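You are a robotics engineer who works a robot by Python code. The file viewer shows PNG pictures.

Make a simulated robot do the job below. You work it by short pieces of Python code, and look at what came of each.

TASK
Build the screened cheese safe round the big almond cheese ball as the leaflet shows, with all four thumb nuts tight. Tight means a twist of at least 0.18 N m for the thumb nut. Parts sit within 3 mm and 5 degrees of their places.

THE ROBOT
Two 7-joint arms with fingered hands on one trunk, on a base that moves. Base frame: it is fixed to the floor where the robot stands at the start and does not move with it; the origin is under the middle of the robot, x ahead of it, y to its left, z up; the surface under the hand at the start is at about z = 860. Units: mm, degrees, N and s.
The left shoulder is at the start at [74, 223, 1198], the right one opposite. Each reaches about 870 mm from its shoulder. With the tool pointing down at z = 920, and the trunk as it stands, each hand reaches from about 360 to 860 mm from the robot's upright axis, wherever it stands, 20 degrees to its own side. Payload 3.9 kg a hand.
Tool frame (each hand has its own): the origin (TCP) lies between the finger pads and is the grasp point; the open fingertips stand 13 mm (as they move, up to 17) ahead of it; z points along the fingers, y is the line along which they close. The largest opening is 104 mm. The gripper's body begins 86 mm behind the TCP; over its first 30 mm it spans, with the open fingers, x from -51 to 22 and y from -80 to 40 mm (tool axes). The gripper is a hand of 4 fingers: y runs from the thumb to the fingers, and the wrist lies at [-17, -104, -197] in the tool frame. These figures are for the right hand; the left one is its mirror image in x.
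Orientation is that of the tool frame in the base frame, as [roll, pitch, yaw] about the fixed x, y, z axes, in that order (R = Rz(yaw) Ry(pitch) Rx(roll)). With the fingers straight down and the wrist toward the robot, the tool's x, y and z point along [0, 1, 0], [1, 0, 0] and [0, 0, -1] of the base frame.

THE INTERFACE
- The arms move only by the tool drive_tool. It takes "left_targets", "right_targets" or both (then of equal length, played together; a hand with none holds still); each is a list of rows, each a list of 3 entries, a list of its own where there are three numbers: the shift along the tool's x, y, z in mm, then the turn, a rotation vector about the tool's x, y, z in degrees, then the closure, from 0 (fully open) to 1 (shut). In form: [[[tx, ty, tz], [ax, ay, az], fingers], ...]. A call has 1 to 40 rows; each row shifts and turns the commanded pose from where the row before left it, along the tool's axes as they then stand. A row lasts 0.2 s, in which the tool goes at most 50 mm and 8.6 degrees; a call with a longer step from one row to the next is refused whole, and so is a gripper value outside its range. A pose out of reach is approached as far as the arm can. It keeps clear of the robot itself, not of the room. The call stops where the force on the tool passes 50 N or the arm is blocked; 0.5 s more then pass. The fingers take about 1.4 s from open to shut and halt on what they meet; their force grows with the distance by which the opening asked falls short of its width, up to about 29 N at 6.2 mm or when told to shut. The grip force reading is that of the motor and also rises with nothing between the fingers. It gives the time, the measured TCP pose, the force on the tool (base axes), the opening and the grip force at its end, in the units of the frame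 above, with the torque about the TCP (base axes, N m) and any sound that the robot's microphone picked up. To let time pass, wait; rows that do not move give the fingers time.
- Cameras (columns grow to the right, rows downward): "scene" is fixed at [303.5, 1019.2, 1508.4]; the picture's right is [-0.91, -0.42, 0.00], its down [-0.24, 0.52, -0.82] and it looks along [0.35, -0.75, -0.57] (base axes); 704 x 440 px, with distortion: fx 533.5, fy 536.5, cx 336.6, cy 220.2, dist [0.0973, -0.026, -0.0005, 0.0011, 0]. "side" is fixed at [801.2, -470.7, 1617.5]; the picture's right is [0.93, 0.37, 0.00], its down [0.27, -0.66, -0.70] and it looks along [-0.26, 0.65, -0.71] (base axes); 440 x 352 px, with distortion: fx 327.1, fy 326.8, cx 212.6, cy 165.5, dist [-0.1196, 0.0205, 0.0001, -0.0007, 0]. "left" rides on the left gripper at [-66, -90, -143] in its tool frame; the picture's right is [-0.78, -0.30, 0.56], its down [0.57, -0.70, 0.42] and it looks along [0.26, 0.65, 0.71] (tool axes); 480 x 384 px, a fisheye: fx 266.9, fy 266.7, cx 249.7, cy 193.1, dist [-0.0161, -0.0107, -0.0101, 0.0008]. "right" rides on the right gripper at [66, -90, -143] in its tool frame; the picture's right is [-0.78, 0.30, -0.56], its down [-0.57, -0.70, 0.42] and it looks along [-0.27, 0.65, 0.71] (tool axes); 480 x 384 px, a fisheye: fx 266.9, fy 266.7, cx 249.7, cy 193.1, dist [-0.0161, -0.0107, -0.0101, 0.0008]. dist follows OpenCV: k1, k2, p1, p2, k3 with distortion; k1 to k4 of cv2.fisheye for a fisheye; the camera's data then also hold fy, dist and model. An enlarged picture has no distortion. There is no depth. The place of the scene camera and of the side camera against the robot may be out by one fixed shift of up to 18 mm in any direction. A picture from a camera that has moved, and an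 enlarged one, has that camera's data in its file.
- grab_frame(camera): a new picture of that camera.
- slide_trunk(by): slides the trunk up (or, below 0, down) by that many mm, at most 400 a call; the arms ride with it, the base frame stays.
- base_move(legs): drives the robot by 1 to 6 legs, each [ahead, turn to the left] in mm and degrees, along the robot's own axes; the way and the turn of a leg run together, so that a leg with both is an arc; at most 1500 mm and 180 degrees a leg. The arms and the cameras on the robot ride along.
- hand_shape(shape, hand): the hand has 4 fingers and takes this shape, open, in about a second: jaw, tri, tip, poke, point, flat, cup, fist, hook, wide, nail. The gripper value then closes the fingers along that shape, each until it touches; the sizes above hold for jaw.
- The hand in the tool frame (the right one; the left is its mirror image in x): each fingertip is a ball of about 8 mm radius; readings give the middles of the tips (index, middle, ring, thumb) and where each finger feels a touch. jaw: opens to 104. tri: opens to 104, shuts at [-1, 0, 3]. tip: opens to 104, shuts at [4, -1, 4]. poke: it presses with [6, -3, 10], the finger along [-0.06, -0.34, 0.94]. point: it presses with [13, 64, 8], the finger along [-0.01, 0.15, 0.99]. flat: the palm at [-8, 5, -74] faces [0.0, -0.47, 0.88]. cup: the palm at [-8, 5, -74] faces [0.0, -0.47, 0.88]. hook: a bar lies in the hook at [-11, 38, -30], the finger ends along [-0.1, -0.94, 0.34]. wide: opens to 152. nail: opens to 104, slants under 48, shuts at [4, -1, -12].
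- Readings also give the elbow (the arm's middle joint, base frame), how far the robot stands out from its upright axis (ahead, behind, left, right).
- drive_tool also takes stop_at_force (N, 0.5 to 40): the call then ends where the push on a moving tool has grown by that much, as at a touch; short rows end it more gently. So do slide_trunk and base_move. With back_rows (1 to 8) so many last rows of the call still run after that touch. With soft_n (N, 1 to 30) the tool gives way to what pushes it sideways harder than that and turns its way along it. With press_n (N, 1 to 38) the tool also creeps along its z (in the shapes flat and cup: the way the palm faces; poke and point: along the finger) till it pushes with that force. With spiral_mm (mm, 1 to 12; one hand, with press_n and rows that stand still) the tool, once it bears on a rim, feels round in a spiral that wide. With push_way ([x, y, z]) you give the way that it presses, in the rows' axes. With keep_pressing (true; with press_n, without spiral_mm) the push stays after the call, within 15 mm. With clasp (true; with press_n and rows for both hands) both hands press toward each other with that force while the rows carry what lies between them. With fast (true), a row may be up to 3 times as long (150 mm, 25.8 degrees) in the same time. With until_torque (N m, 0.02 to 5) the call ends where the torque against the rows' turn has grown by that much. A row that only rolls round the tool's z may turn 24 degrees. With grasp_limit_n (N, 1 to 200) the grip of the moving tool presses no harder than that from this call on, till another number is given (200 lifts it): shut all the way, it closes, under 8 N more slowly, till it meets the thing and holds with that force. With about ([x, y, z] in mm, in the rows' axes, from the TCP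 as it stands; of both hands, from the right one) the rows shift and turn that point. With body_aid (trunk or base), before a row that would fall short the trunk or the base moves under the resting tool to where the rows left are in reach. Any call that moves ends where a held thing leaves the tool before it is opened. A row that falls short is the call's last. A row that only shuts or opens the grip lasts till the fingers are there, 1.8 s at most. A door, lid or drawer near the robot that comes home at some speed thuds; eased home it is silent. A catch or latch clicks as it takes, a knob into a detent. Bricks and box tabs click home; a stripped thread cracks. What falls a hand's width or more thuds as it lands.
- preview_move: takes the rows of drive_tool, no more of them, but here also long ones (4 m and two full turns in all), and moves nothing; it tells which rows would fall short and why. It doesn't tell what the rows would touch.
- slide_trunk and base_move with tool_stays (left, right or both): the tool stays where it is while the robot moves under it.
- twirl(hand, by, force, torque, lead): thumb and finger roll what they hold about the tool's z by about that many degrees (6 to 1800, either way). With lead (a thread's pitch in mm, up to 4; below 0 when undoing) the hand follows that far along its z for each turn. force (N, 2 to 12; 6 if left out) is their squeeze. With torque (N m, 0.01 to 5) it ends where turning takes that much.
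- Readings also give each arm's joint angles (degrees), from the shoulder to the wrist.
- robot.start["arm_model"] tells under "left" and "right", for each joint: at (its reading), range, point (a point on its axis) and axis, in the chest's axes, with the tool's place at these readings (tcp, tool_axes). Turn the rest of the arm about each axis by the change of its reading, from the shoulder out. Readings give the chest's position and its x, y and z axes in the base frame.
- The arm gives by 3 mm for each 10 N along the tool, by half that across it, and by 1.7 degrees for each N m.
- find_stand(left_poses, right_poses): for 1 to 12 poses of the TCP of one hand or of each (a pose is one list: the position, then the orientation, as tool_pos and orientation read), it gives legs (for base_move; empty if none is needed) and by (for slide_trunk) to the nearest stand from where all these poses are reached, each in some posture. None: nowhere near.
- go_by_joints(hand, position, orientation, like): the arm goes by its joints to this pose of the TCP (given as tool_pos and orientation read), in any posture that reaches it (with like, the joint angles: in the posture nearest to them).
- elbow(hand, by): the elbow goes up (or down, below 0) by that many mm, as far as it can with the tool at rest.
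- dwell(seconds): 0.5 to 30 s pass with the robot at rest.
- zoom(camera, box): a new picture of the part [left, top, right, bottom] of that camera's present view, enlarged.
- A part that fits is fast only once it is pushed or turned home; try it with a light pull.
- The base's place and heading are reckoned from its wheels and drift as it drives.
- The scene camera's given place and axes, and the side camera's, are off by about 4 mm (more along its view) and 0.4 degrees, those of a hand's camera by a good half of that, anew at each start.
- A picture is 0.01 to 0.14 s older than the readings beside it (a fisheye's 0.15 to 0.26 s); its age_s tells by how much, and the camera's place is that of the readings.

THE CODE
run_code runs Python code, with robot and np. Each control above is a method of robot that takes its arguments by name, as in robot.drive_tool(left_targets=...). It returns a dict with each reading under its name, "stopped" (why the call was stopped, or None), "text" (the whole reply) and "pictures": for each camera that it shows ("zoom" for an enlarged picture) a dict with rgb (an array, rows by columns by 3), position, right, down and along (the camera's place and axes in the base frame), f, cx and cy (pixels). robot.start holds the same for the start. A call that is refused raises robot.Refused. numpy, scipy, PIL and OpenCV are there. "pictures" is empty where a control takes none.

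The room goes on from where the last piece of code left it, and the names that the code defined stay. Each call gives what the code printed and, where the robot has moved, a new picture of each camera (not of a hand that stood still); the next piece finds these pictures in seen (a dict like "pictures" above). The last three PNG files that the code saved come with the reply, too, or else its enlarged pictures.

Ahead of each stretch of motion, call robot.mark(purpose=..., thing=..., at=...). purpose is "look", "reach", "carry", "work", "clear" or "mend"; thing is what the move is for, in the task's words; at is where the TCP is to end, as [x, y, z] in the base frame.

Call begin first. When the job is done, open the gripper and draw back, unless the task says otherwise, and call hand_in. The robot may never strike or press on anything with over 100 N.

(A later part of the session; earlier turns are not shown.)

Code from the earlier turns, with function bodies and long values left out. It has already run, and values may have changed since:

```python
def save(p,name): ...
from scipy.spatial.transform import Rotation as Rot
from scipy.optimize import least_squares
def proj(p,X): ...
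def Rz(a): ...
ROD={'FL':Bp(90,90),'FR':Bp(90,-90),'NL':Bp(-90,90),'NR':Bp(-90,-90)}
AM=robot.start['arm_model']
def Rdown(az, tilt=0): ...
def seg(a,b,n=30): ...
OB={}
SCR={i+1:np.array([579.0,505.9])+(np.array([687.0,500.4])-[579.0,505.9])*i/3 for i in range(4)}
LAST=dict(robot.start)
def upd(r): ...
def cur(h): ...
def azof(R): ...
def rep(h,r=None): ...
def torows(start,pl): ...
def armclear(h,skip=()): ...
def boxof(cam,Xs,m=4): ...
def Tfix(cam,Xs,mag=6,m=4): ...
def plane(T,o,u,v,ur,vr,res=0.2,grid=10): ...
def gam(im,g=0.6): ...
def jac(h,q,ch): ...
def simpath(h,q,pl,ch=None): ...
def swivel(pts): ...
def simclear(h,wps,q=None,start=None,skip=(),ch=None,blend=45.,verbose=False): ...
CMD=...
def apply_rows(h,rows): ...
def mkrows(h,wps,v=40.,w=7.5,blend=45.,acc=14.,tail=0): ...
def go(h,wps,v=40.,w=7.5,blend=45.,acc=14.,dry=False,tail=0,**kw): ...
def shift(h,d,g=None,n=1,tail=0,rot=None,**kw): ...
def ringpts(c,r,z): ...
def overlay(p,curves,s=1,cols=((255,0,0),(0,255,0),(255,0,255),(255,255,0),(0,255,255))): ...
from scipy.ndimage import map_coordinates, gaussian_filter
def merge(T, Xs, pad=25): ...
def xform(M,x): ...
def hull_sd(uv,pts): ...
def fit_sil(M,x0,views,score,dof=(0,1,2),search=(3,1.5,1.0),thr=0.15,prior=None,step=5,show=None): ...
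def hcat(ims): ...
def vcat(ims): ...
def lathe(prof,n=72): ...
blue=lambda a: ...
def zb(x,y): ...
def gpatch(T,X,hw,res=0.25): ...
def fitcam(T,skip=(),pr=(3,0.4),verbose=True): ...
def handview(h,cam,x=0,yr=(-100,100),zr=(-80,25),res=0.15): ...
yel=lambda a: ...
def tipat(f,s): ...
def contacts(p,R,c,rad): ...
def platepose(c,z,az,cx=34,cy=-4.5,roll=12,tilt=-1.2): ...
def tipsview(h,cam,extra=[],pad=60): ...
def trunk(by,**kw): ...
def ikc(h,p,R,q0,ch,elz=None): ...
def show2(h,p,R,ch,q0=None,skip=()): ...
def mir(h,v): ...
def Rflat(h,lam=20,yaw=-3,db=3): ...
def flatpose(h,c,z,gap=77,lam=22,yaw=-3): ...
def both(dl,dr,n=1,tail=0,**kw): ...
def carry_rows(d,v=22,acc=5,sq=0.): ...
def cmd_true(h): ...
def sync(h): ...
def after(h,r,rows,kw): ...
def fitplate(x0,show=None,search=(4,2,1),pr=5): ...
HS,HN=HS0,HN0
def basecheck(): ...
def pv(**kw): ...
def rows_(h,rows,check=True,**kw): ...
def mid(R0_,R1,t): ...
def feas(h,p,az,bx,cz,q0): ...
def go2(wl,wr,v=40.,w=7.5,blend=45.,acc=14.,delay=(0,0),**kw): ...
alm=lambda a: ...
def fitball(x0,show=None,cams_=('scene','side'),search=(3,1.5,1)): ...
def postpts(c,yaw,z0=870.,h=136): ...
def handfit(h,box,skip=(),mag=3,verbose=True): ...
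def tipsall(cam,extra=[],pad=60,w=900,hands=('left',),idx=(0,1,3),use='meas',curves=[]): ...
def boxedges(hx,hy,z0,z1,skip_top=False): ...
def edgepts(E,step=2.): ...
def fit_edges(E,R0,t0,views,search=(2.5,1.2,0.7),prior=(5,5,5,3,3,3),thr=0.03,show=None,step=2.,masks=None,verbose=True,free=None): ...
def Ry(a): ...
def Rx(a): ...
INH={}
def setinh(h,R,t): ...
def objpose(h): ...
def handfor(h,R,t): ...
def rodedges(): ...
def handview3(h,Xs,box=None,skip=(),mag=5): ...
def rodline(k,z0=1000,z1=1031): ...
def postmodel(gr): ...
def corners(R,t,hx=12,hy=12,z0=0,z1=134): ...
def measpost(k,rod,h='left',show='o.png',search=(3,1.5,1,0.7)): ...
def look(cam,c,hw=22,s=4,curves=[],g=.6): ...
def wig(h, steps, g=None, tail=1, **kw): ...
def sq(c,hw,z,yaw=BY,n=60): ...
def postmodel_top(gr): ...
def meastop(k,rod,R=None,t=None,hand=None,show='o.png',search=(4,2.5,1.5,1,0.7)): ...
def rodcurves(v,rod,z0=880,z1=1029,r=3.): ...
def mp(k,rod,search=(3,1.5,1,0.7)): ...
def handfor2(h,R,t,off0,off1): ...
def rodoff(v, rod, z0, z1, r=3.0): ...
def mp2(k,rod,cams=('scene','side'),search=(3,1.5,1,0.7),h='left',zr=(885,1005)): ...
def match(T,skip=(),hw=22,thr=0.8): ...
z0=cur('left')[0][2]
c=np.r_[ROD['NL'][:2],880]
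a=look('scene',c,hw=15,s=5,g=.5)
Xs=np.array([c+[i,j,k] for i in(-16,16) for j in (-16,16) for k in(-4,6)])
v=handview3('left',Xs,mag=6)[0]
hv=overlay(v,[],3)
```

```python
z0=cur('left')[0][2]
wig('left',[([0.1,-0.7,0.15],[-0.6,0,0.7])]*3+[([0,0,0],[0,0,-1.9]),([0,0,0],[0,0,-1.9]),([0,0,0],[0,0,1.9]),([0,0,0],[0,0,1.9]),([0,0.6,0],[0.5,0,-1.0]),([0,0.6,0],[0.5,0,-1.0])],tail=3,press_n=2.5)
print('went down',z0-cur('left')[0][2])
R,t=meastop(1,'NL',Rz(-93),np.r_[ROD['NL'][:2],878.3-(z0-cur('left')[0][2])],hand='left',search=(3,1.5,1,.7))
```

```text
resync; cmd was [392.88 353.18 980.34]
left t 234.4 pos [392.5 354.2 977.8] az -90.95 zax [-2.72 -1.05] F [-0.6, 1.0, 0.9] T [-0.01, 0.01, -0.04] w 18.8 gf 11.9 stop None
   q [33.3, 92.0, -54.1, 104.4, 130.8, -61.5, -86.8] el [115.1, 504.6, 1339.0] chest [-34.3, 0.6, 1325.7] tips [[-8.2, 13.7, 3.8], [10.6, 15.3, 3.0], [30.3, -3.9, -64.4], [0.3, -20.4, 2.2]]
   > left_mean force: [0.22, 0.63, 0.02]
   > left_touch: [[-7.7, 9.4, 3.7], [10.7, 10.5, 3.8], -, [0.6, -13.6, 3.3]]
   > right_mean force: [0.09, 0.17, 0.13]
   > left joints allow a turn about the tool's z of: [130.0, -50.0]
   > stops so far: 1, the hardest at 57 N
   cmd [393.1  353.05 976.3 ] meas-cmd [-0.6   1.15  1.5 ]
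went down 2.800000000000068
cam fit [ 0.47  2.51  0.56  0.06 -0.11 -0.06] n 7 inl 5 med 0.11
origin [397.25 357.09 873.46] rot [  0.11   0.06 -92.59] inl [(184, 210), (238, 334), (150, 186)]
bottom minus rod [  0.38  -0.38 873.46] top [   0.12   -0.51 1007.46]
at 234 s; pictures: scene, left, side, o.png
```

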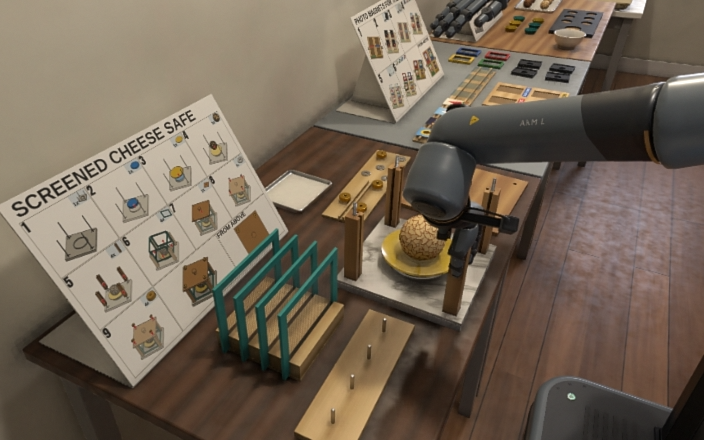

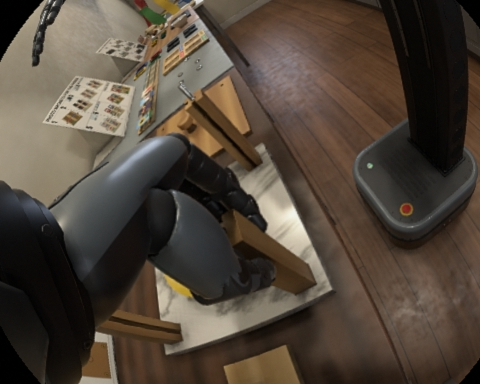

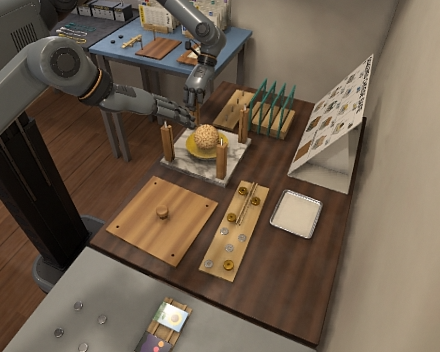

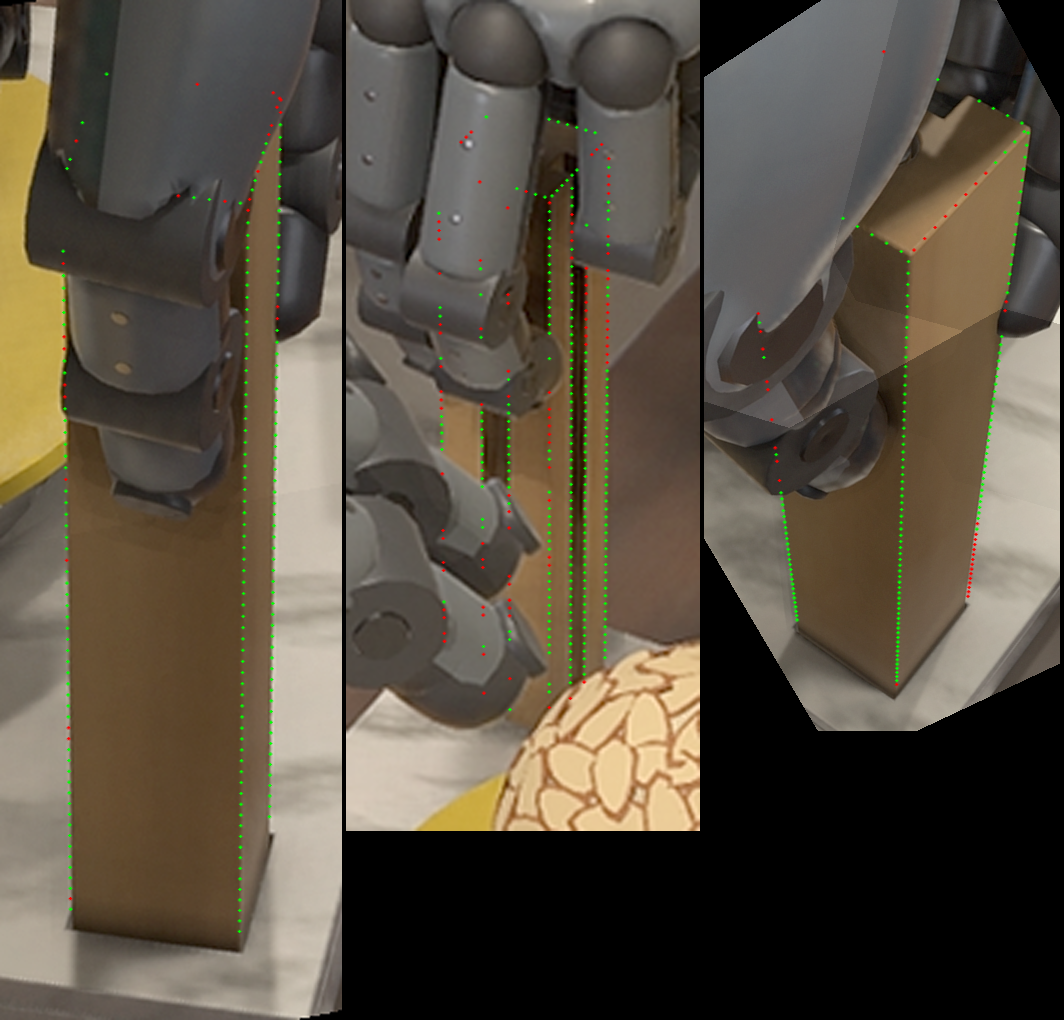

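```python
shift('left',[0,0.5,-2.5],n=2,rot=[0.3,0,-0.4],tail=2,stop_at_force=6)
OB['post1']=(seg([ROD['NL'][0],ROD['NL'][1],878],[ROD['NL'][0],ROD['NL'][1],998],30),17)
print(SCR, HS, HN)
```

```text
left t 235.3 pos [392.5 354.2 977.4] az -91.45 zax [-2.63 -1.03] F [-0.9, 1.2, 4.1] T [0.04, 0.01, 0.0] w 18.8 gf 12.2 stop None
   q [33.4, 91.7, -54.1, 104.1, 130.6, -61.8, -87.2] el [115.3, 505.2, 1339.3] chest [-35.5, 1.0, 1325.7] tips [[-8.2, 13.7, 3.8], [10.6, 15.3, 3.0], [30.3, -3.9, -64.4], [0.3, -20.4, 2.2]]
   > left_mean force: [-0.02, 0.73, 4.66]
   > left_touch: [[-7.7, 8.6, 3.5], [11.0, 10.1, 2.7], -, [-0.1, -13.9, 3.2]]
   > right_mean force: [0.12, 0.05, -0.25]
   > left joints allow a turn about the tool's z of: [130.0, -50.0]
   > stops so far: 1, the hardest at 57 N
   cmd [393.1  353.55 973.8 ] meas-cmd [-0.6   0.65  3.6 ]
{1: array([579. , 505.9]), 2: array([615.  , 504.07]), 3: array([651.  , 502.23]), 4: array([687. , 500.4])} [((-17, -104, -197), 50), ((-17, -71, -153), 42), ((-17, -55, -132), 38), ((-15, -35, -110), 34), ((-15, -5, -100), 34), ((-15, 25, -80), 32), ((66, -90, -143), 22), ((35, -82, -148), 16), ((0, -45, -80), 18)] ['wrist', 'flange', 'ring', 'palm1', 'palm2', 'knuck', 'cam', 'brk', 'thumb']
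at 235 s; pictures: scene, side
```

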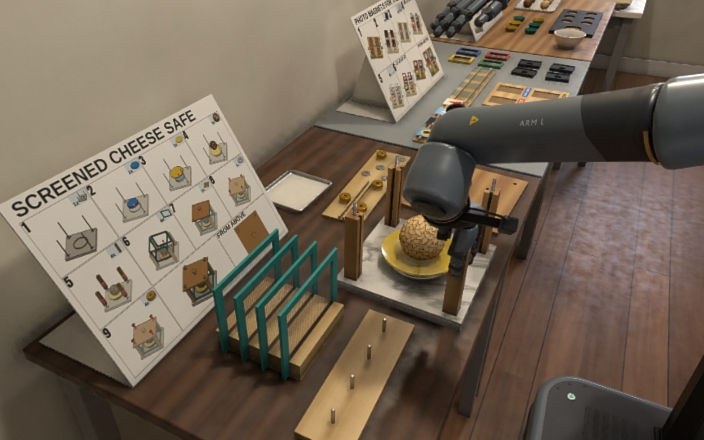

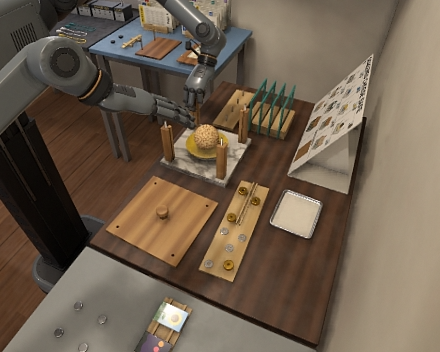

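```python
SY=-2.87
SLOT={'near':(ROD['NL']+ROD['NR'])/2,'far':(ROD['FL']+ROD['FR'])/2,'left':(ROD['NL']+ROD['FL'])/2,'right':(ROD['NR']+ROD['FR'])/2}
print(SLOT)
p0,R0=CMD['left']; Rs=Rdown(SY)
pk=np.r_[SCR[1]+[-1,-3],990.]
ch0=np.array(LAST['chest position'])
wps=[(p0+[0,0,92],R0,0.62),(np.r_[pk[:2],1060],Rs,0.86),(pk,Rs,0.86)]
q,st=simclear('left',wps,skip=('post1','rodNL','scr1'),blend=35)
for up in (140,150):
    print('up',up)
    ch1=ch0+[0,0,up]; st1=(st[0]+[0,0,up],st[1])
    pn=np.r_[SLOT['near'][:2]+[-1,-3],1138]
    q2,st2=simclear('left',[(np.r_[pk[:2]+[-10,-12],1172],Rs,1),(pn+[12,15,32],Rs,1),(pn,Rs,1)],q=q,start=st1,ch=ch1,skip=('scr1',),blend=25)
    ch2=ch1-[0,0,125]; st3=(st2[0]-[0,0,132],st2[1])
    pk2=np.r_[SCR[2]+[-1,-3],990.]
    q4,st4=simclear('left',[(st3[0]+[0,0,22],Rs,1),(st3[0]+[50,40,52],Rs,1),(pk2+[0,0,68],Rs,1),(pk2,Rs,1)],q=q2,start=(st2[0]-[0,0,125],st2[1]),ch=ch2,skip=('scr1','scr2'),blend=25)
print(AM['left']['range'])
```

```text
{'near': array([392.17, 267.59,   0.  ]), 'far': array([571.93, 258.21,   0.  ]), 'left': array([486.74, 352.78,   0.  ]), 'right': array([477.36, 173.02,   0.  ])}
 clear [(45, 'scr2', 'knuck', [578.0, 503.0, 990.0]), (57, 'scr3', 'knuck', [578.0, 503.0, 990.0]), (80, 'scr4', 'knuck', [578.0, 503.0, 990.0])] 
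  end q [ 43.  85. -66.  86.  82. -29.  15.] el [ 149.  495. 1320.] margins [100.  46.  81.  36.  27.  47.  86.]
up 140
 clear [(169, 'rodNL', 'knuck', [391.0, 265.0, 1138.0]), (179, 'rodNR', 'knuck', [391.0, 265.0, 1138.0]), (186, 'post1', 'knuck', [391.0, 265.0, 1138.0])] 
  end q [ 24. 100. -66. 142.  13. -44.  88.] el [  78.  510. 1502.] margins [90. 40. 81.  1. 82. 71. 84.]
 clear [(45, 'scr3', 'knuck', [614.0, 501.0, 990.0]), (57, 'scr4', 'knuck', [614.0, 501.0, 990.0]), (73, 'rodNL', 'knuck', [391.0, 265.0, 1022.0])] 
  end q [ 46.  76. -65.  75.  84. -31.   9.] el [ 183.  477. 1309.] margins [90. 42. 81.  1. 78. 71. 84.]
up 150
 clear [(169, 'rodNL', 'knuck', [391.0, 265.0, 1138.0]), (179, 'rodNR', 'knuck', [391.0, 265.0, 1138.0]), (186, 'post1', 'knuck', [391.0, 265.0, 1138.0])] 
  end q [ 22.  98. -65. 140.  12. -44.  88.] el [  79.  511. 1502.] margins [88. 42. 82.  2. 82. 71. 84.]
 clear [(45, 'scr3', 'knuck', [614.0, 501.0, 990.0]), (57, 'scr4', 'knuck', [614.0, 501.0, 990.0]), (73, 'rodNL', 'knuck', [391.0, 265.0, 1022.0])] 
  end q [ 45.  75. -65.  74.  84. -30.   9.] el [ 185.  475. 1314.] margins [88. 44. 82.  2. 79. 71. 84.]
[[-66.0, 170.0], [-23.0, 147.0], [-147.0, 147.0], [2.0, 144.0], [-164.0, 164.0], [-115.0, 115.0], [-172.0, 172.0]]
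at 235 s; pictures: none, as the robot has not moved
```

```python
pn=np.r_[SLOT['near'][:2]+[-4,0],1138]
for sg in (-1,1):
    Rn=Rdown(SY+sg*180); Rm=Rdown(SY+sg*90); a=np.r_[pk[:2],1175]; b=pn+[0,0,37]
    q2,st2=simclear('left',[(a,Rs,1),((a+b)/2,Rm,1),(b,Rn,1),(pn,Rn,1)],q=q,start=st,skip=('scr1',),blend=25)
    q3,st3=simclear('left',[(pn-[0,0,132],Rn,1)],q=q2,start=st2,skip=('scr1',),blend=25)
    a=pn+[0,0,-70]; b=pk2+[0,0,78]
    q4,st4=simclear('left',[(a,Rn,1),((a+b)/2,Rm,1),(b,Rs,1),(pk2,Rs,1)],q=q3,start=st3,skip=('scr1','scr2'),blend=25)
```

```text
clear [(54, 'scr2', 'knuck', [578.0, 503.0, 1000.0]), (66, 'scr3', 'knuck', [578.0, 503.0, 1000.0]), (87, 'scr4', 'knuck', [578.0, 503.0, 1000.0])] 
  end q [  58.   73.  -48.  113.  122. -119. -122.] el [ 214.  462. 1328.] margins [109.  49.  82.  31.  32.  -6.  50.]
 clear [(62, 'rodNR', 'knuck', [388.0, 268.0, 1006.0]), (70, 'post2', 'knuck', [388.0, 268.0, 1006.0]), (87, 'rodNL', 'knuck', [388.0, 268.0, 1006.0])] 
  end q [  48.   67.  -57.  109.  104. -109. -129.] el [ 215.  453. 1273.] margins [113.  74.  90.  30.  44.  -3.  43.]
 clear [(45, 'scr3', 'knuck', [614.0, 501.0, 990.0]), (57, 'scr4', 'knuck', [614.0, 501.0, 990.0]), (68, 'rodNR', 'knuck', [388.0, 268.0, 1016.0])] 
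  end q [ 46.  77. -64.  77.  84. -33.  10.] el [ 179.  480. 1300.] margins [111.  62.  83.  32.  39.   2.  44.]
 clear [(54, 'scr2', 'knuck', [578.0, 503.0, 1000.0]), (66, 'scr3', 'knuck', [578.0, 503.0, 1000.0]), (87, 'scr4', 'knuck', [578.0, 503.0, 1000.0])] 
  end q [  62.   75.  -53.  114.  123. -117.  237.] el [ 214.  462. 1341.] margins [105.  45.  82.  23.  38. -17. -67.]
 clear [(62, 'rodNR', 'knuck', [388.0, 268.0, 1006.0]), (70, 'post2', 'knuck', [388.0, 268.0, 1006.0]), (87, 'rodNL', 'knuck', [388.0, 268.0, 1006.0])] 
  end q [  52.   68.  -61.  110.  106. -106.  231.] el [ 219.  453. 1285.] margins [109.  72.  86.  30.  43.  -1. -65.]
 clear [(45, 'scr3', 'knuck', [614.0, 501.0, 990.0]), (57, 'scr4', 'knuck', [614.0, 501.0, 990.0]), (68, 'rodNR', 'knuck', [388.0, 268.0, 1016.0])] 
  end q [ 54.  79. -76.  77.  89. -29.  10.] el [ 187.  478. 1319.] margins [110.  56.  71.  29.  51.  -5. -61.]
at 235 s; pictures: none, as the robot has not moved
```

```python
def pvw(h,wps,start=None):
    rows=torows(CMD[h] if start is None else start,wps); return robot.preview_move(**{h+'_targets':rows})['text'].split('\nt:')[0][:600]
for up,dy in ((150,0),(150,15),(130,15),(100,15)):
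    pn=np.r_[SLOT['near'][:2]+[-1,-3+dy],1138-up]; pk=np.r_[SCR[1]+[-1,-3+dy],990.]
    w=[(p0+[0,0,92],R0,0.62),(np.r_[pk[:2],1060],Rs,0.86),(pk,Rs,0.86),(np.r_[pk[:2],1166-up],Rs,1),(pn+[30,25,28],Rs,1),(pn+[0,0,20],Rs,1),(pn,Rs,1),(pn+[-5,0,0],Rs,1)]
    print(up,dy,pvw('left',w))
print(LAST['trunk travel left (down, up)'])
```

```text
150 0 every row is in reach
left fingertips at the last pose, as now bent (base frame): [[400.0, 256.0, 984.0], [402.0, 275.0, 985.0], [384.0, 295.0, 1053.0], [366.0, 266.0, 986.0]]
150 15 every row is in reach
left fingertips at the last pose, as now bent (base frame): [[400.0, 271.0, 984.0], [402.0, 290.0, 985.0], [384.0, 310.0, 1053.0], [366.0, 281.0, 986.0]]
130 15 every row is in reach
left fingertips at the last pose, as now bent (base frame): [[400.0, 271.0, 1004.0], [402.0, 290.0, 1005.0], [384.0, 310.0, 1073.0], [366.0, 281.0, 1006.0]]
100 15 every row is in reach
left fingertips at the last pose, as now bent (base frame): [[400.0, 271.0, 1034.0], [402.0, 290.0, 1035.0], [384.0, 310.0, 1103.0], [366.0, 281.0, 1036.0]]
[-779.0, 161.0]
at 235 s; pictures: scene, side
```

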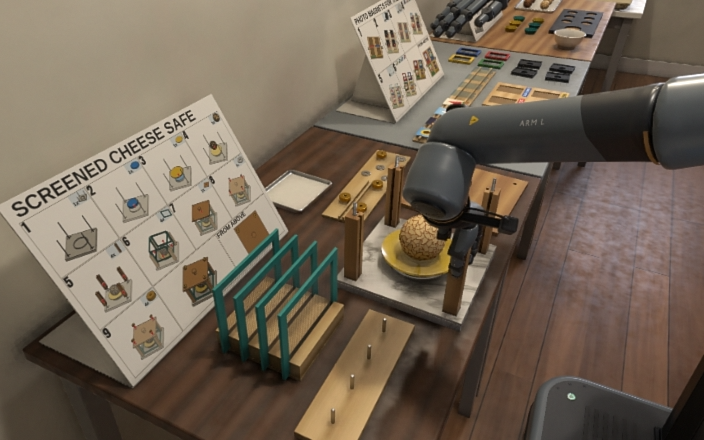

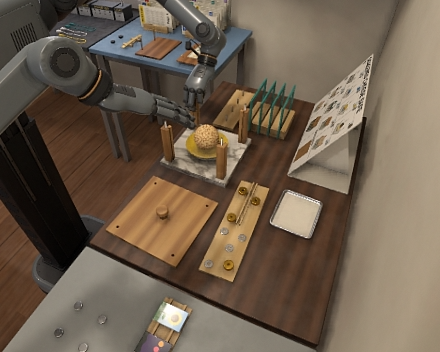

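```python
SL,ST,SH,SF=164.3,4.8,130.,15.
def scrmodel(zmin=0,L=None,T=None,H=None,F=None,inner=True,endcut=0):
    L=L or SL; T=T or ST; H=H or SH; F=F or SF; E=[]; A=lambda *a:np.array(a,float)
    for sx in(-1,1):
        nx=A(sx,0,0)
        E.append((A(sx*T/2,-L/2+endcut,H),A(sx*T/2,L/2-endcut,H),[nx,A(0,0,1)]))
        if zmin==0: E.append((A(sx*T/2,-L/2,0),A(sx*T/2,L/2,0),[nx,A(0,0,-1)]))
        for sy in(-1,1):
            if not endcut: E.append((A(sx*T/2,sy*L/2,zmin),A(sx*T/2,sy*L/2,H),[nx,A(0,sy,0)]))
            if inner: E.append((A(sx*T/2,sy*(L/2-F),max(F,zmin)),A(sx*T/2,sy*(L/2-F),H-F),[nx]))
        if inner:
            E.append((A(sx*T/2,-L/2+F,H-F),A(sx*T/2,L/2-F,H-F),[nx]))
            if zmin<F: E.append((A(sx*T/2,-L/2+F,F),A(sx*T/2,L/2-F,F),[nx]))
    for sy in(-1,1):
        if not endcut: E.append((A(-T/2,sy*L/2,H),A(T/2,sy*L/2,H),[A(0,sy,0),A(0,0,1)]))
        if zmin==0: E.append((A(-T/2,sy*L/2,0),A(T/2,sy*L/2,0),[A(0,sy,0)]))
    return E
def scrcorn(R,t): return np.array([t+R@[x,y,z] for x in(-4,4) for y in(-84,84) for z in(0,131)])
R=Rz(SY); t=np.r_[SCR[1],863.5]; Xs=scrcorn(R,t)
V=[merge(Tfix(c,Xs,m=6),Xs,30) for c in('scene','side')]
R,t=fit_edges(scrmodel(zmin=32),R,t,V,search=(2,1.2,.7),show='o.png'); print(t+R[:,2]*130)
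```

```text
origin [579.34 506.25 863.96] rot [ 0.1  -0.15 -2.86] inl [(422, 461), (268, 390)]
[578.99 506.05 993.96]
at 235 s; pictures: o.png
```

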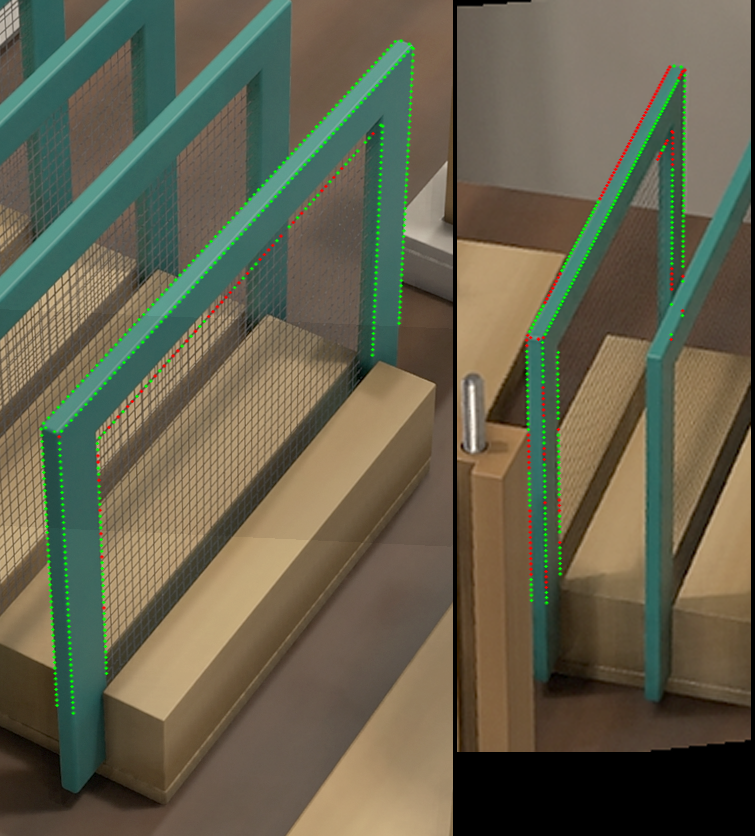

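```python
robot.mark(purpose='clear',thing='post (near left)',at=[393,354,1066])
rows_('left',[[[0,0,0],[0,0,0],0.62]])
p0,R0=CMD['left']
pk=np.array([578.0,503.5,990.5])
wps=[(p0+[0,0,94],R0,0.62),(np.r_[pk[:2],1062],Rs,0.86),(pk+[0,0,20],Rs,0.86)]
robot.mark(purpose='reach',thing='first screen',at=[float(x) for x in pk])
go('left',wps,blend=35)
shift('left',[0,0,-20],n=4,stop_at_force=3,tail=1)
ex=[[579,480,994],[579,530,975],[615,504,994]]
save(hcat([tipsall('scene',ex,w=700),tipsall('side',ex,w=700)]),'o.png')
R,t=meastop(1,'NL',Rz(-93),np.r_[ROD['NL'][:2],874.],search=(3,1.5,1,.7),show=None)
```

```text
left t 237.6 pos [392.8 354.3 977.5] az -91.55 zax [-2.63 -1.03] F [1.0, -0.2, -0.6] T [0.02, 0.0, -0.01] w 39.7 gf 0.0 stop None
   q [33.4, 91.7, -54.0, 104.1, 130.6, -61.9, -87.1] el [115.3, 505.2, 1339.3] chest [-35.0, 1.2, 1325.6] tips [[-9.0, 28.0, 4.0], [11.0, 27.1, 4.2], [30.8, -6.9, -54.6], [-0.5, -28.6, 2.7]]
   > left_mean force: [-0.29, 0.12, 0.41]
   > right_mean force: [0.06, -0.04, -0.04]
   > left joints allow a turn about the tool's z of: [130.0, -50.0]
   > stops so far: 1, the hardest at 57 N
   cmd [393.1  353.55 973.8 ] meas-cmd [-0.3   0.75  3.7 ]
left t 241.9 pos [ 577.5  504.2 1010.3] az -3.00 zax [-0.2   0.01] F [0.7, -1.0, 0.3] T [-0.03, -0.02, 0.0] w 16.2 gf 0.2 stop None
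   q [42.9, 86.9, -63.6, 87.9, 84.3, -30.8, 13.7] el [145.1, 497.7, 1327.7] chest [-35.2, 1.0, 1326.5] tips [[-8.2, 14.4, 4.1], [11.3, 15.6, 3.5], [29.4, -7.5, -53.5], [-0.1, -16.6, 2.8]]
   > left joints allow a turn about the tool's z of: [0.0, 0.0]
   > stops so far: 1, the hardest at 57 N
   cmd [ 578.   503.5 1010.5] meas-cmd [-0.5  0.7 -0.2]
left t 243.0 pos [578.7 503.2 990.3] az -3.20 zax [-0.1   0.01] F [-0.5, -0.2, 0.2] T [-0.01, -0.02, -0.01] w 16.1 gf 0.1 stop None
   q [41.8, 84.9, -64.2, 86.2, 82.8, -29.2, 14.0] el [148.7, 492.3, 1318.7] chest [-35.3, 1.0, 1326.5] tips [[-8.2, 14.4, 4.1], [11.1, 15.4, 4.1], [29.4, -7.5, -53.5], [-0.1, -16.6, 2.8]]
   > left_touch: [-, [11.2, 38.3, -4.2], -, -]
   > left joints allow a turn about the tool's z of: [0.0, 0.0]
   > stops so far: 1, the hardest at 57 N
   cmd [578.  503.5 990.5] meas-cmd [ 0.7 -0.3 -0.2]
origin [397.35 356.56 873.64] rot [  0.18  -0.21 -92.74] inl [(228, 234), (365, 433)]
bottom minus rod [  0.48  -0.91 873.64] top [   0.1    -0.39 1007.64]
at 243 s; pictures: scene, left, side, o.png
```

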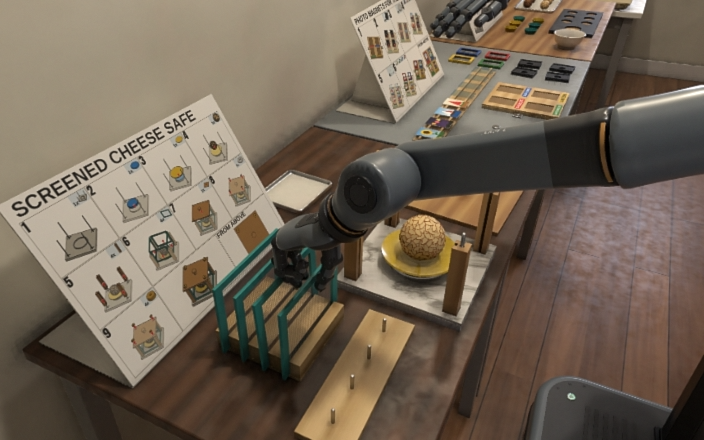

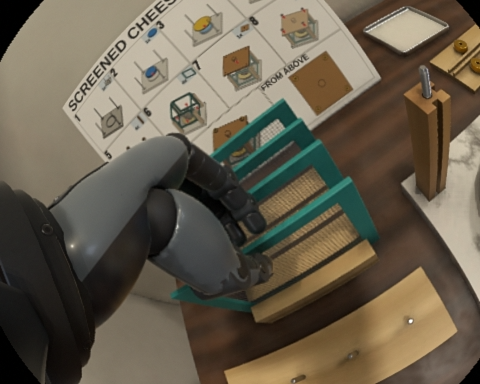

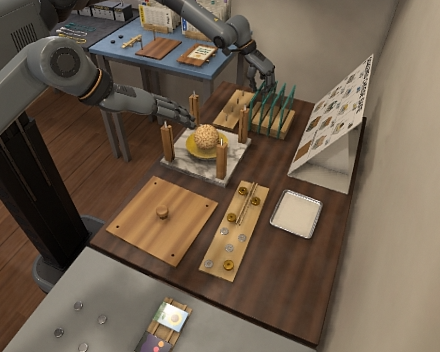

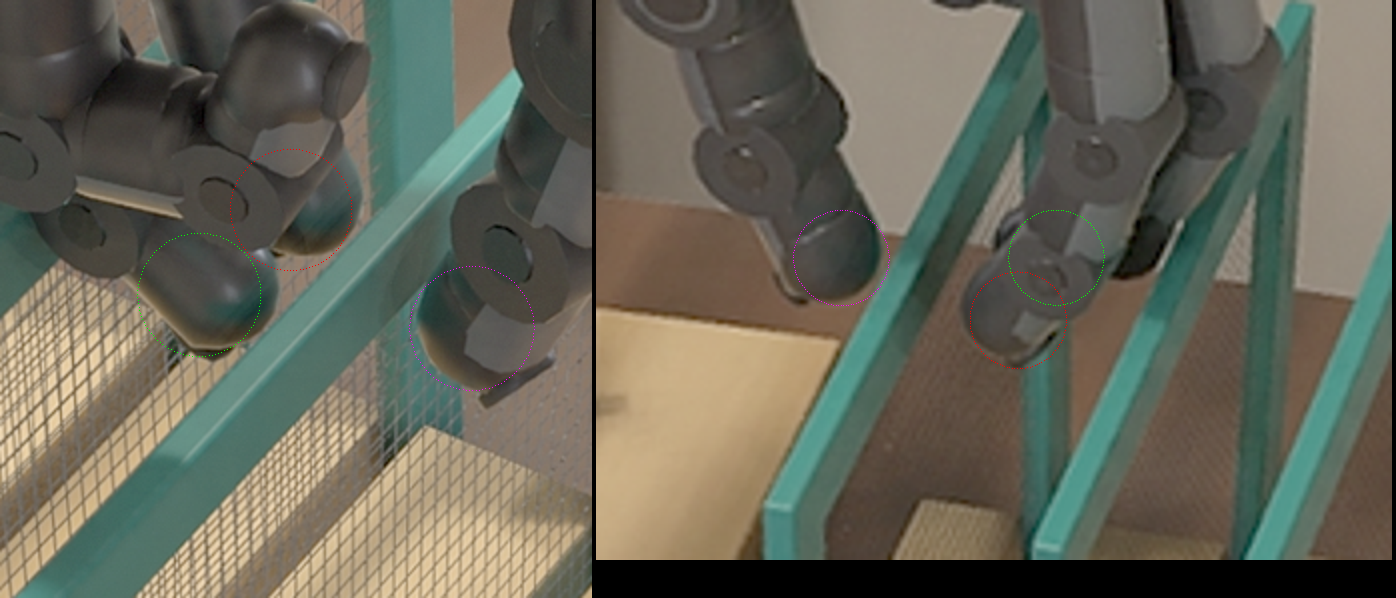

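```python
rows_('left',[[[0,0,0],[0,0,0],1.0]],grasp_limit_n=14)
def mscr(cams=('scene','side'),h='left',search=(3,1.5,1,.7),zmin=0,show='o.png',hand=True,box=None,**kw):
    R,t=objpose(h); Xs=scrcorn(R,t)
    V=[merge(Tfix(c,Xs,m=6),Xs,30) for c in cams]
    if hand:
        Xh=np.array([t+R@[x,y,z] for x in(-8,8) for y in(-86,0,86) for z in(-10,100)])
        V.append(handview3(h,Xh,mag=3,box=box)[0])
    R,t=fit_edges(scrmodel(zmin=zmin,**kw),R,t,V,show=show,search=search); setinh(h,R,t); return R,t,V
setinh('left',Rz(SY),np.r_[579.3,506.2,864.])
R,t,V=mscr(zmin=32); print(t+R[:,2]*130, INH['left'][1])
```

```text
left t 244.5 pos [579.3 503.6 991.5] az -3.20 zax [-0.1   0.01] F [0.3, 0.0, -0.8] T [0.0, 0.0, -0.09] w 1.7 gf 14.1 stop None
   q [41.8, 84.8, -64.2, 86.1, 82.9, -29.1, 13.8] el [148.7, 492.3, 1318.7] chest [-35.1, 1.1, 1326.5] tips [[-7.2, 6.9, 2.5], [10.8, 6.6, 3.7], [30.5, -7.1, -58.4], [0.1, -9.7, 2.5]]
   > left_mean force: [0.14, 0.12, 0.17]
   > left_touch: [[-7.9, 2.3, 2.4], [11.1, 0.4, 4.7], -, [-0.3, -2.6, 1.3]]
   > right_mean force: [0.11, 0.11, -0.26]
   > left joints allow a turn about the tool's z of: [0.0, 0.0]
   > stops so far: 1, the hardest at 57 N
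   cmd [578.  503.5 990.5] meas-cmd [1.3 0.1 1. ]
cam fit [ 1.42 -0.68 -0.89 -0.56  0.06 -0.02] n 6 inl 5 med 0.13
origin [579.7  505.58 863.9 ] rot [-0.24 -0.3  -2.51] inl [(306, 407), (257, 369), (168, 244)]
[579.04 506.16 993.89] [  2.16   1.6  126.6 ]
at 245 s; pictures: scene, left, side, o.png
```

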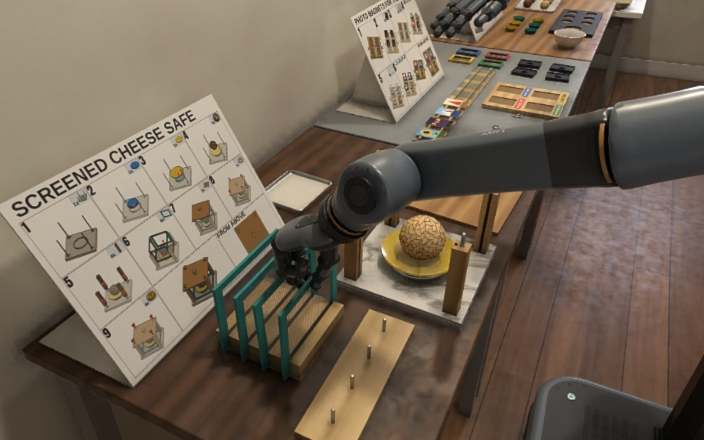

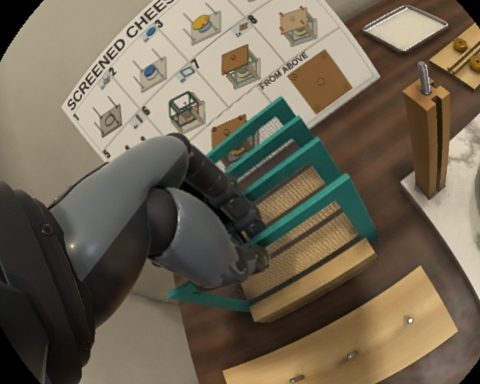

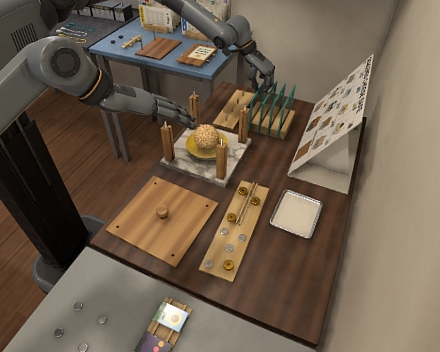

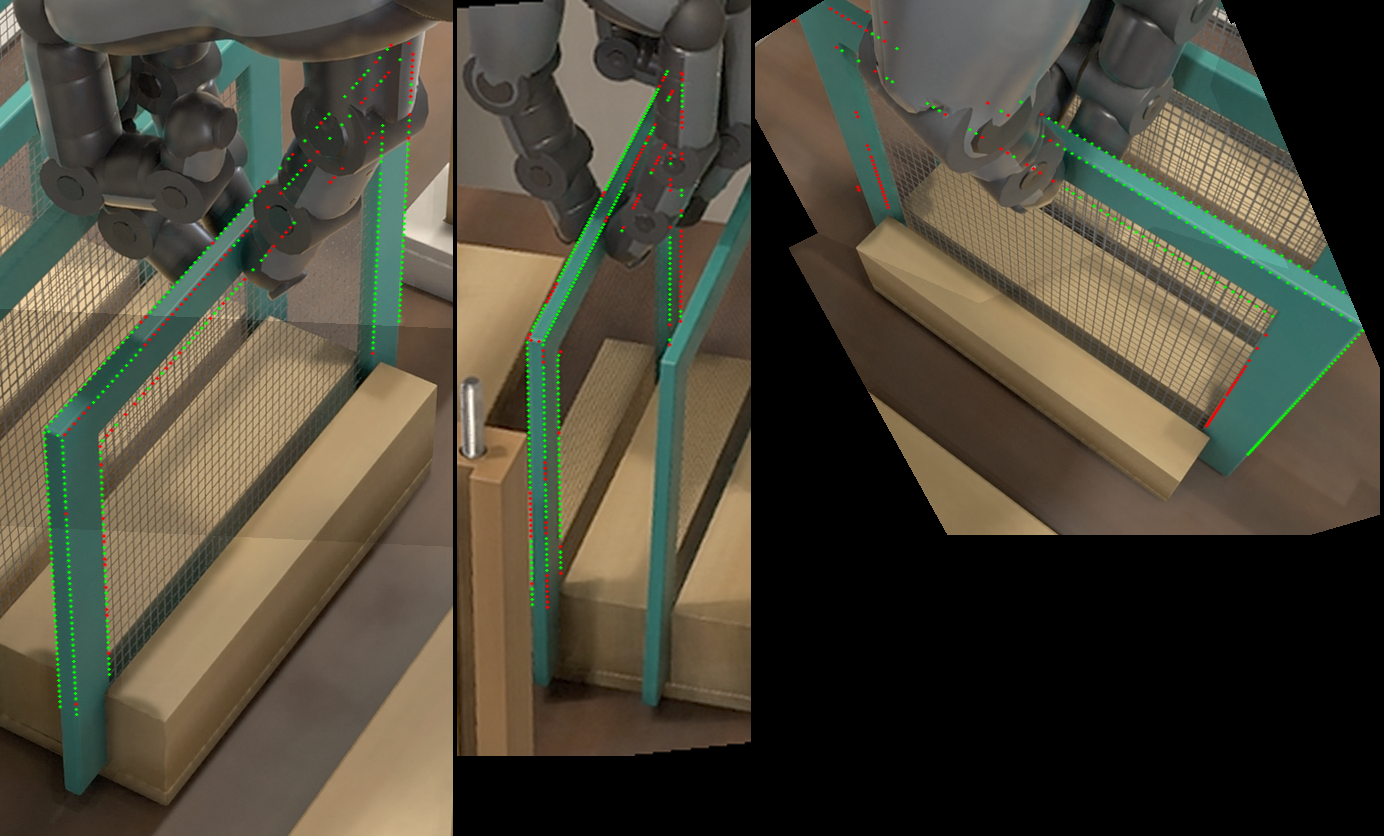

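```python
robot.mark(purpose='carry',thing='first screen to the near slot',at=[391,265,1005])
trunk(150); print(sync('left'),sync('right')); rep('left')
del OB['scr1']
R,t,V=mscr(search=(8,5,3,1.5,1,.7),hand=False); print(t+R[:,2]*130, INH['left'][1])
```

```text
trunk 148.20000000000005 None
[ 578.6   503.57 1140.01] [ 475.83  -60.25 1340.26]
left t 246.9 pos [ 577.9  503.4 1139.2] az -3.00 zax [-0.3  -0.08] F [-0.1, -0.3, 0.1] T [-0.01, 0.0, -0.02] w 2.1 gf 14.2 stop None
   q [43.2, 85.0, -66.0, 86.0, 83.5, -28.6, 13.9] el [149.8, 495.5, 1468.3] chest [-35.4, 1.4, 1474.7] tips [[-7.5, 7.8, 2.8], [10.8, 6.6, 3.7], [30.3, -4.8, -63.0], [0.1, -9.7, 2.5]]
   > left_touch: [[-8.7, 2.5, 3.8], [11.6, 1.1, 4.7], -, [-0.3, -3.3, 3.4]]
   > stops so far: 1, the hardest at 57 N
origin [ 575.27  509.54 1013.23] rot [-0.26  1.96 -0.7 ] inl [(222, 422), (252, 480)]
[ 579.72  510.07 1143.15] [  5.93  -3.59 126.77]
at 247 s; pictures: scene, right, left, side, o.png
```

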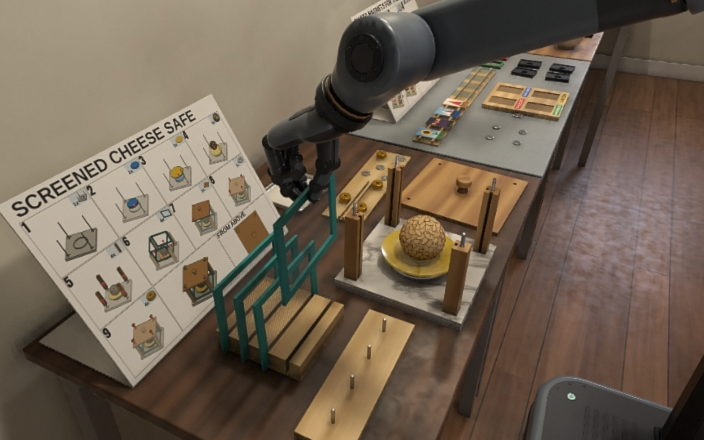

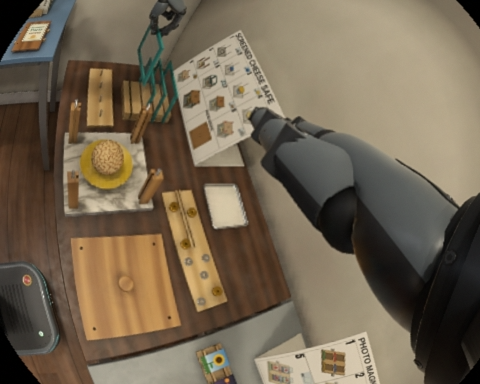

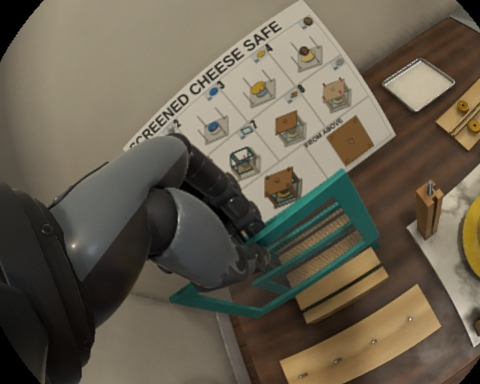

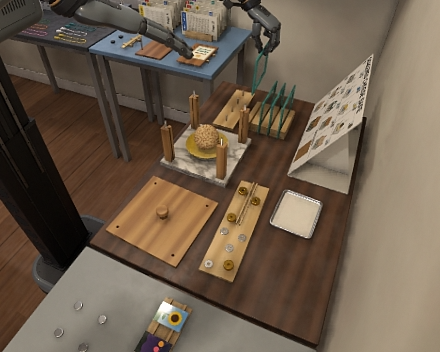

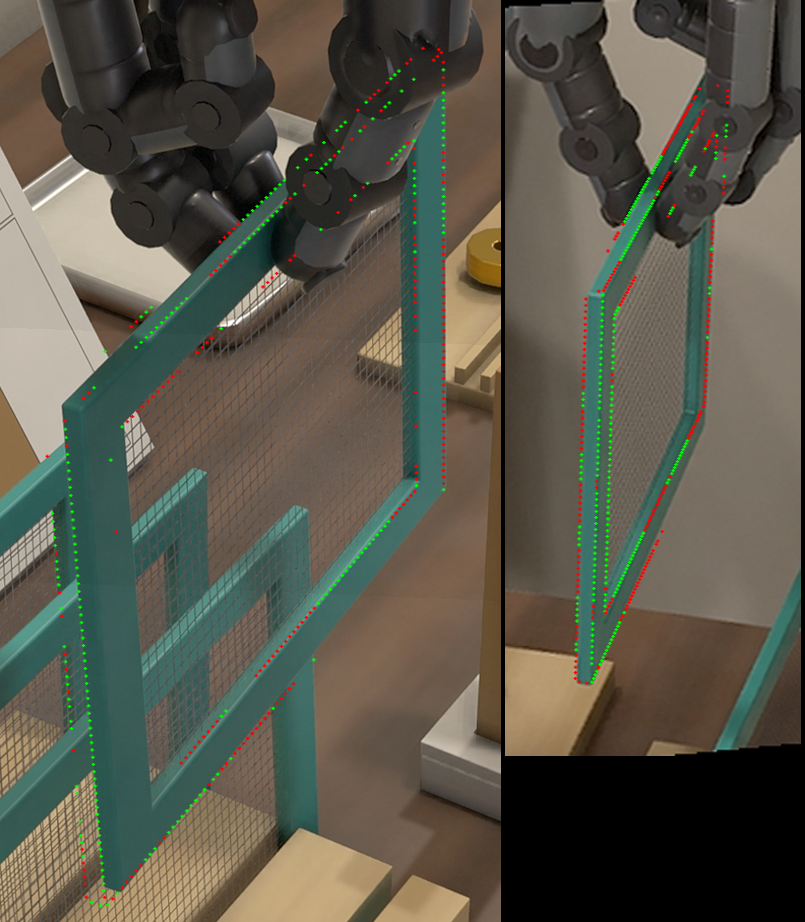

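```python
from scipy.ndimage import distance_transform_edt
def teal(v):
    a=v['rgb'].astype(float); return np.clip(((a[...,1]+a[...,2])/2-a[...,0])/(a.sum(-1)/3+25),0,0.35)/0.35
def scr_sil():
    E=[]; A=lambda *a:np.array(a,float); L,T,H,F=SL,ST,SH,SF
    for sx in(-1,1):
        nx=A(sx,0,0)
        for z,s in((H,1),(0,-1)): E.append((A(sx*T/2,-L/2,z),A(sx*T/2,L/2,z),[nx,A(0,0,s)]))
        for z,s in((H-F,-1),(F,1)): E.append((A(sx*T/2,-L/2+F,z),A(sx*T/2,L/2-F,z),[nx,A(0,0,s)]))
        for sy in(-1,1):
            E.append((A(sx*T/2,sy*L/2,0),A(sx*T/2,sy*L/2,H),[nx,A(0,sy,0)]))
            E.append((A(sx*T/2,sy*(L/2-F),F),A(sx*T/2,sy*(L/2-F),H-F),[nx,A(0,-sy,0)]))
    return edgepts(E,3.)
def coarse_scr(R0,t0,V,rng=(6,6,3),zmin=0):
    Pm,Tm,Nm=scr_sil(); piv=np.array([0,0,122.]); c0=t0+R0@piv
    k=Pm[:,2]>=zmin; Pm,Tm,Nm=Pm[k],Tm[k],Nm[k]
    DT=[]
    for v in V:
        m=gaussian_filter(teal(v),1)>0.5; DT.append(np.where(m,distance_transform_edt(m)-.5,distance_transform_edt(~m)-.5))
    def pose(x):
        R=R0@Rot.from_rotvec(np.radians(x[3:])).as_matrix(); return R,c0+x[:3]-R@piv
    def res(x):
        R,t=pose(x); X=Pm@R.T+t; o=[]
        for v,d,s in zip(V,DT,SEL):
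            uv=proj(v,X[s]); mm=np.linalg.norm(X[s]-v['position'],axis=1)/v['f']
            o.append(map_coordinates(d,[uv[:,1],uv[:,0]],order=1,mode='nearest')*mm)
        return np.r_[np.concatenate(o),x[:3]/2.,x[3:]/6.]
    SEL=[]
    for v in V:
        X=Pm@R0.T+t0; e=v['position']-X; f=np.einsum('nkj,nj->nk',Nm@R0.T,e)>0; SEL.append(f[:,0]^f[:,1])
    best=None
    for a in(-rng[0],0,rng[0]):
        for b in(-rng[1],0,rng[1]):
            x=np.array([0,0,0,0,b*.6,a*.6])
            for fs in(2.,0.6): s=least_squares(res,x,loss='cauchy',f_scale=fs,diff_step=None,x_scale=1,max_nfev=25,jac='2-point'); x=s.x
            if best is None or s.cost<best.cost: best=s
    return pose(best.x)
def mscr(cams=('scene','side'),h='left',search=(1.5,1,.7),zmin=0,show='o.png',hand=True,box=None,coarse=True,**kw):
    R,t=objpose(h); Xs=scrcorn(R,t)
    V=[merge(Tfix(c,Xs,m=12),Xs,60) for c in cams]
    if coarse: R,t=coarse_scr(R,t,V,zmin=zmin)
    if hand:
        Xh=np.array([t+R@[x,y,z] for x in(-8,8) for y in(-95,0,95) for z in(-15,100)])
        V.append(handview3(h,Xh,mag=3,box=box)[0])
    R,t=fit_edges(scrmodel(zmin=zmin,**kw),R,t,V,show=show,search=search); setinh(h,R,t); return R,t,V
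setinh('left',Rz(SY),np.r_[579.3,506.2,1013.])
R,t,V=mscr(hand=False); print(t+R[:,2]*130, INH['left'][1])
```

```text
origin [ 574.54  505.77 1013.35] rot [-0.49  2.17  0.46] inl [(414, 563), (398, 555)]
[ 579.46  506.93 1143.26] [  2.13  -4.13 126.65]
at 247 s; pictures: o.png
```

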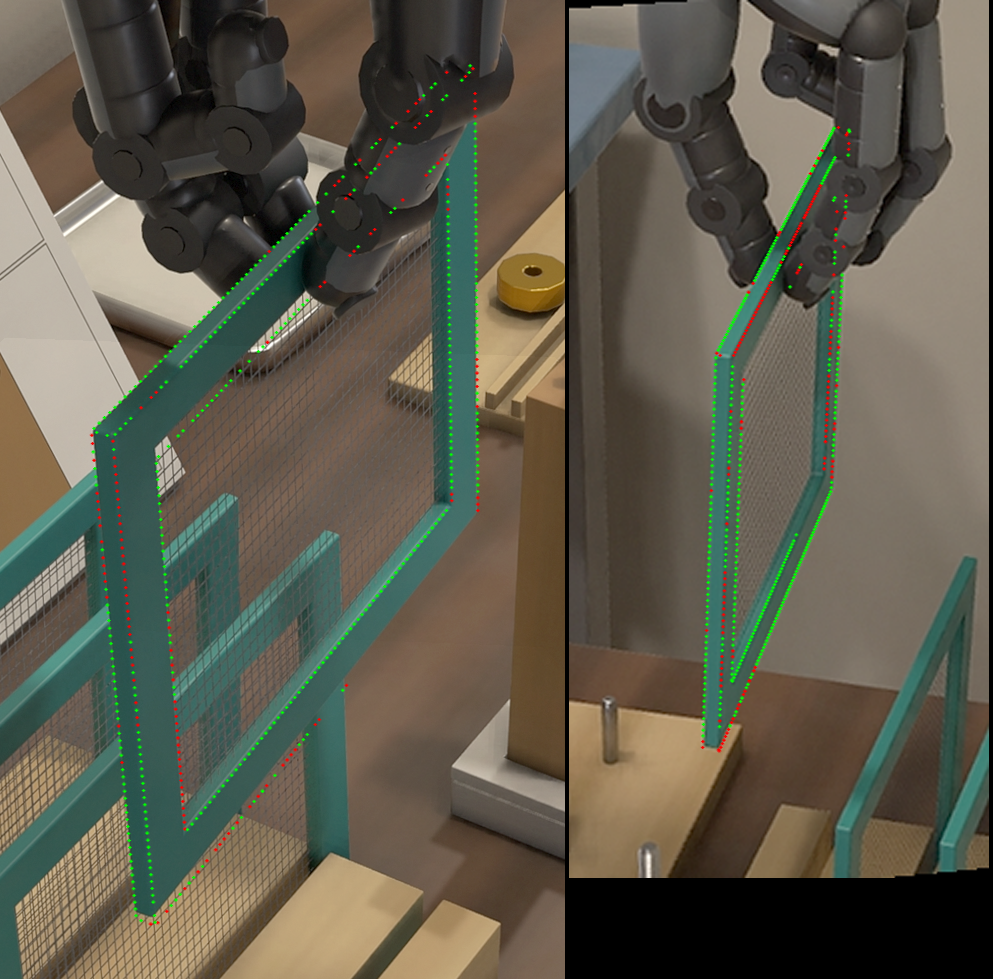

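```python
import io,contextlib
def score(E,R,t,V,search=(1.2,.7)):
    f=io.StringIO()
    with contextlib.redirect_stdout(f): R1,t1=fit_edges(E,R,t,V,search=search)
    s=f.getvalue(); inl=eval(s[s.index('inl')+3:]); return sum(a for a,b in inl),R1,t1
best=dict(L=164.3,T=4.8,H=130.,F=15.); top=t+R[:,2]*130
for it in range(2):
    for k,vals in (('H',np.arange(126,131.1,.5)),('F',np.arange(13,16.1,.5)),('L',np.arange(162.5,166.1,.5)),('T',np.arange(4.2,5.5,.2))):
        sc=[]
        for v in vals:
            d=dict(best); d[k]=v; n,R1,t1=score(scrmodel(**d),R,top-R[:,2]*d['H'],V); sc.append(n/(1 if k not in 'HL' else 1))
        best[k]=float(vals[int(np.argmax(sc))]); print(k,dict(zip(vals.round(1).tolist(),sc)))
print(best)
```

```text
H {126.0: 737.0, 126.5: 749.0, 127.0: 780.0, 127.5: 806.0, 128.0: 838.0, 128.5: 815.0, 129.0: 787.0, 129.5: 812.0, 130.0: 811.0, 130.5: 714.0, 131.0: 675.0}
F {13.0: 778.0, 13.5: 802.0, 14.0: 867.0, 14.5: 904.0, 15.0: 838.0, 15.5: 806.0, 16.0: 772.0}
L {162.5: 916.0, 163.0: 920.0, 163.5: 913.0, 164.0: 896.0, 164.5: 884.0, 165.0: 816.0, 165.5: 788.0, 166.0: 770.0}
T {4.2: 762.0, 4.4: 855.0, 4.6: 925.0, 4.8: 920.0, 5.0: 850.0, 5.2: 772.0, 5.4: 737.0}
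H {126.0: 757.0, 126.5: 817.0, 127.0: 797.0, 127.5: 840.0, 128.0: 925.0, 128.5: 901.0, 129.0: 800.0, 129.5: 868.0, 130.0: 863.0, 130.5: 788.0, 131.0: 773.0}
F {13.0: 814.0, 13.5: 801.0, 14.0: 900.0, 14.5: 925.0, 15.0: 858.0, 15.5: 824.0, 16.0: 829.0}
L {162.5: 911.0, 163.0: 925.0, 163.5: 909.0, 164.0: 896.0, 164.5: 873.0, 165.0: 806.0, 165.5: 769.0, 166.0: 771.0}
T {4.2: 762.0, 4.4: 855.0, 4.6: 925.0, 4.8: 920.0, 5.0: 850.0, 5.2: 772.0, 5.4: 737.0}
{'L': 163.0, 'T': 4.6000000000000005, 'H': 128.0, 'F': 14.5}
at 247 s; pictures: none, as the robot has not moved
```

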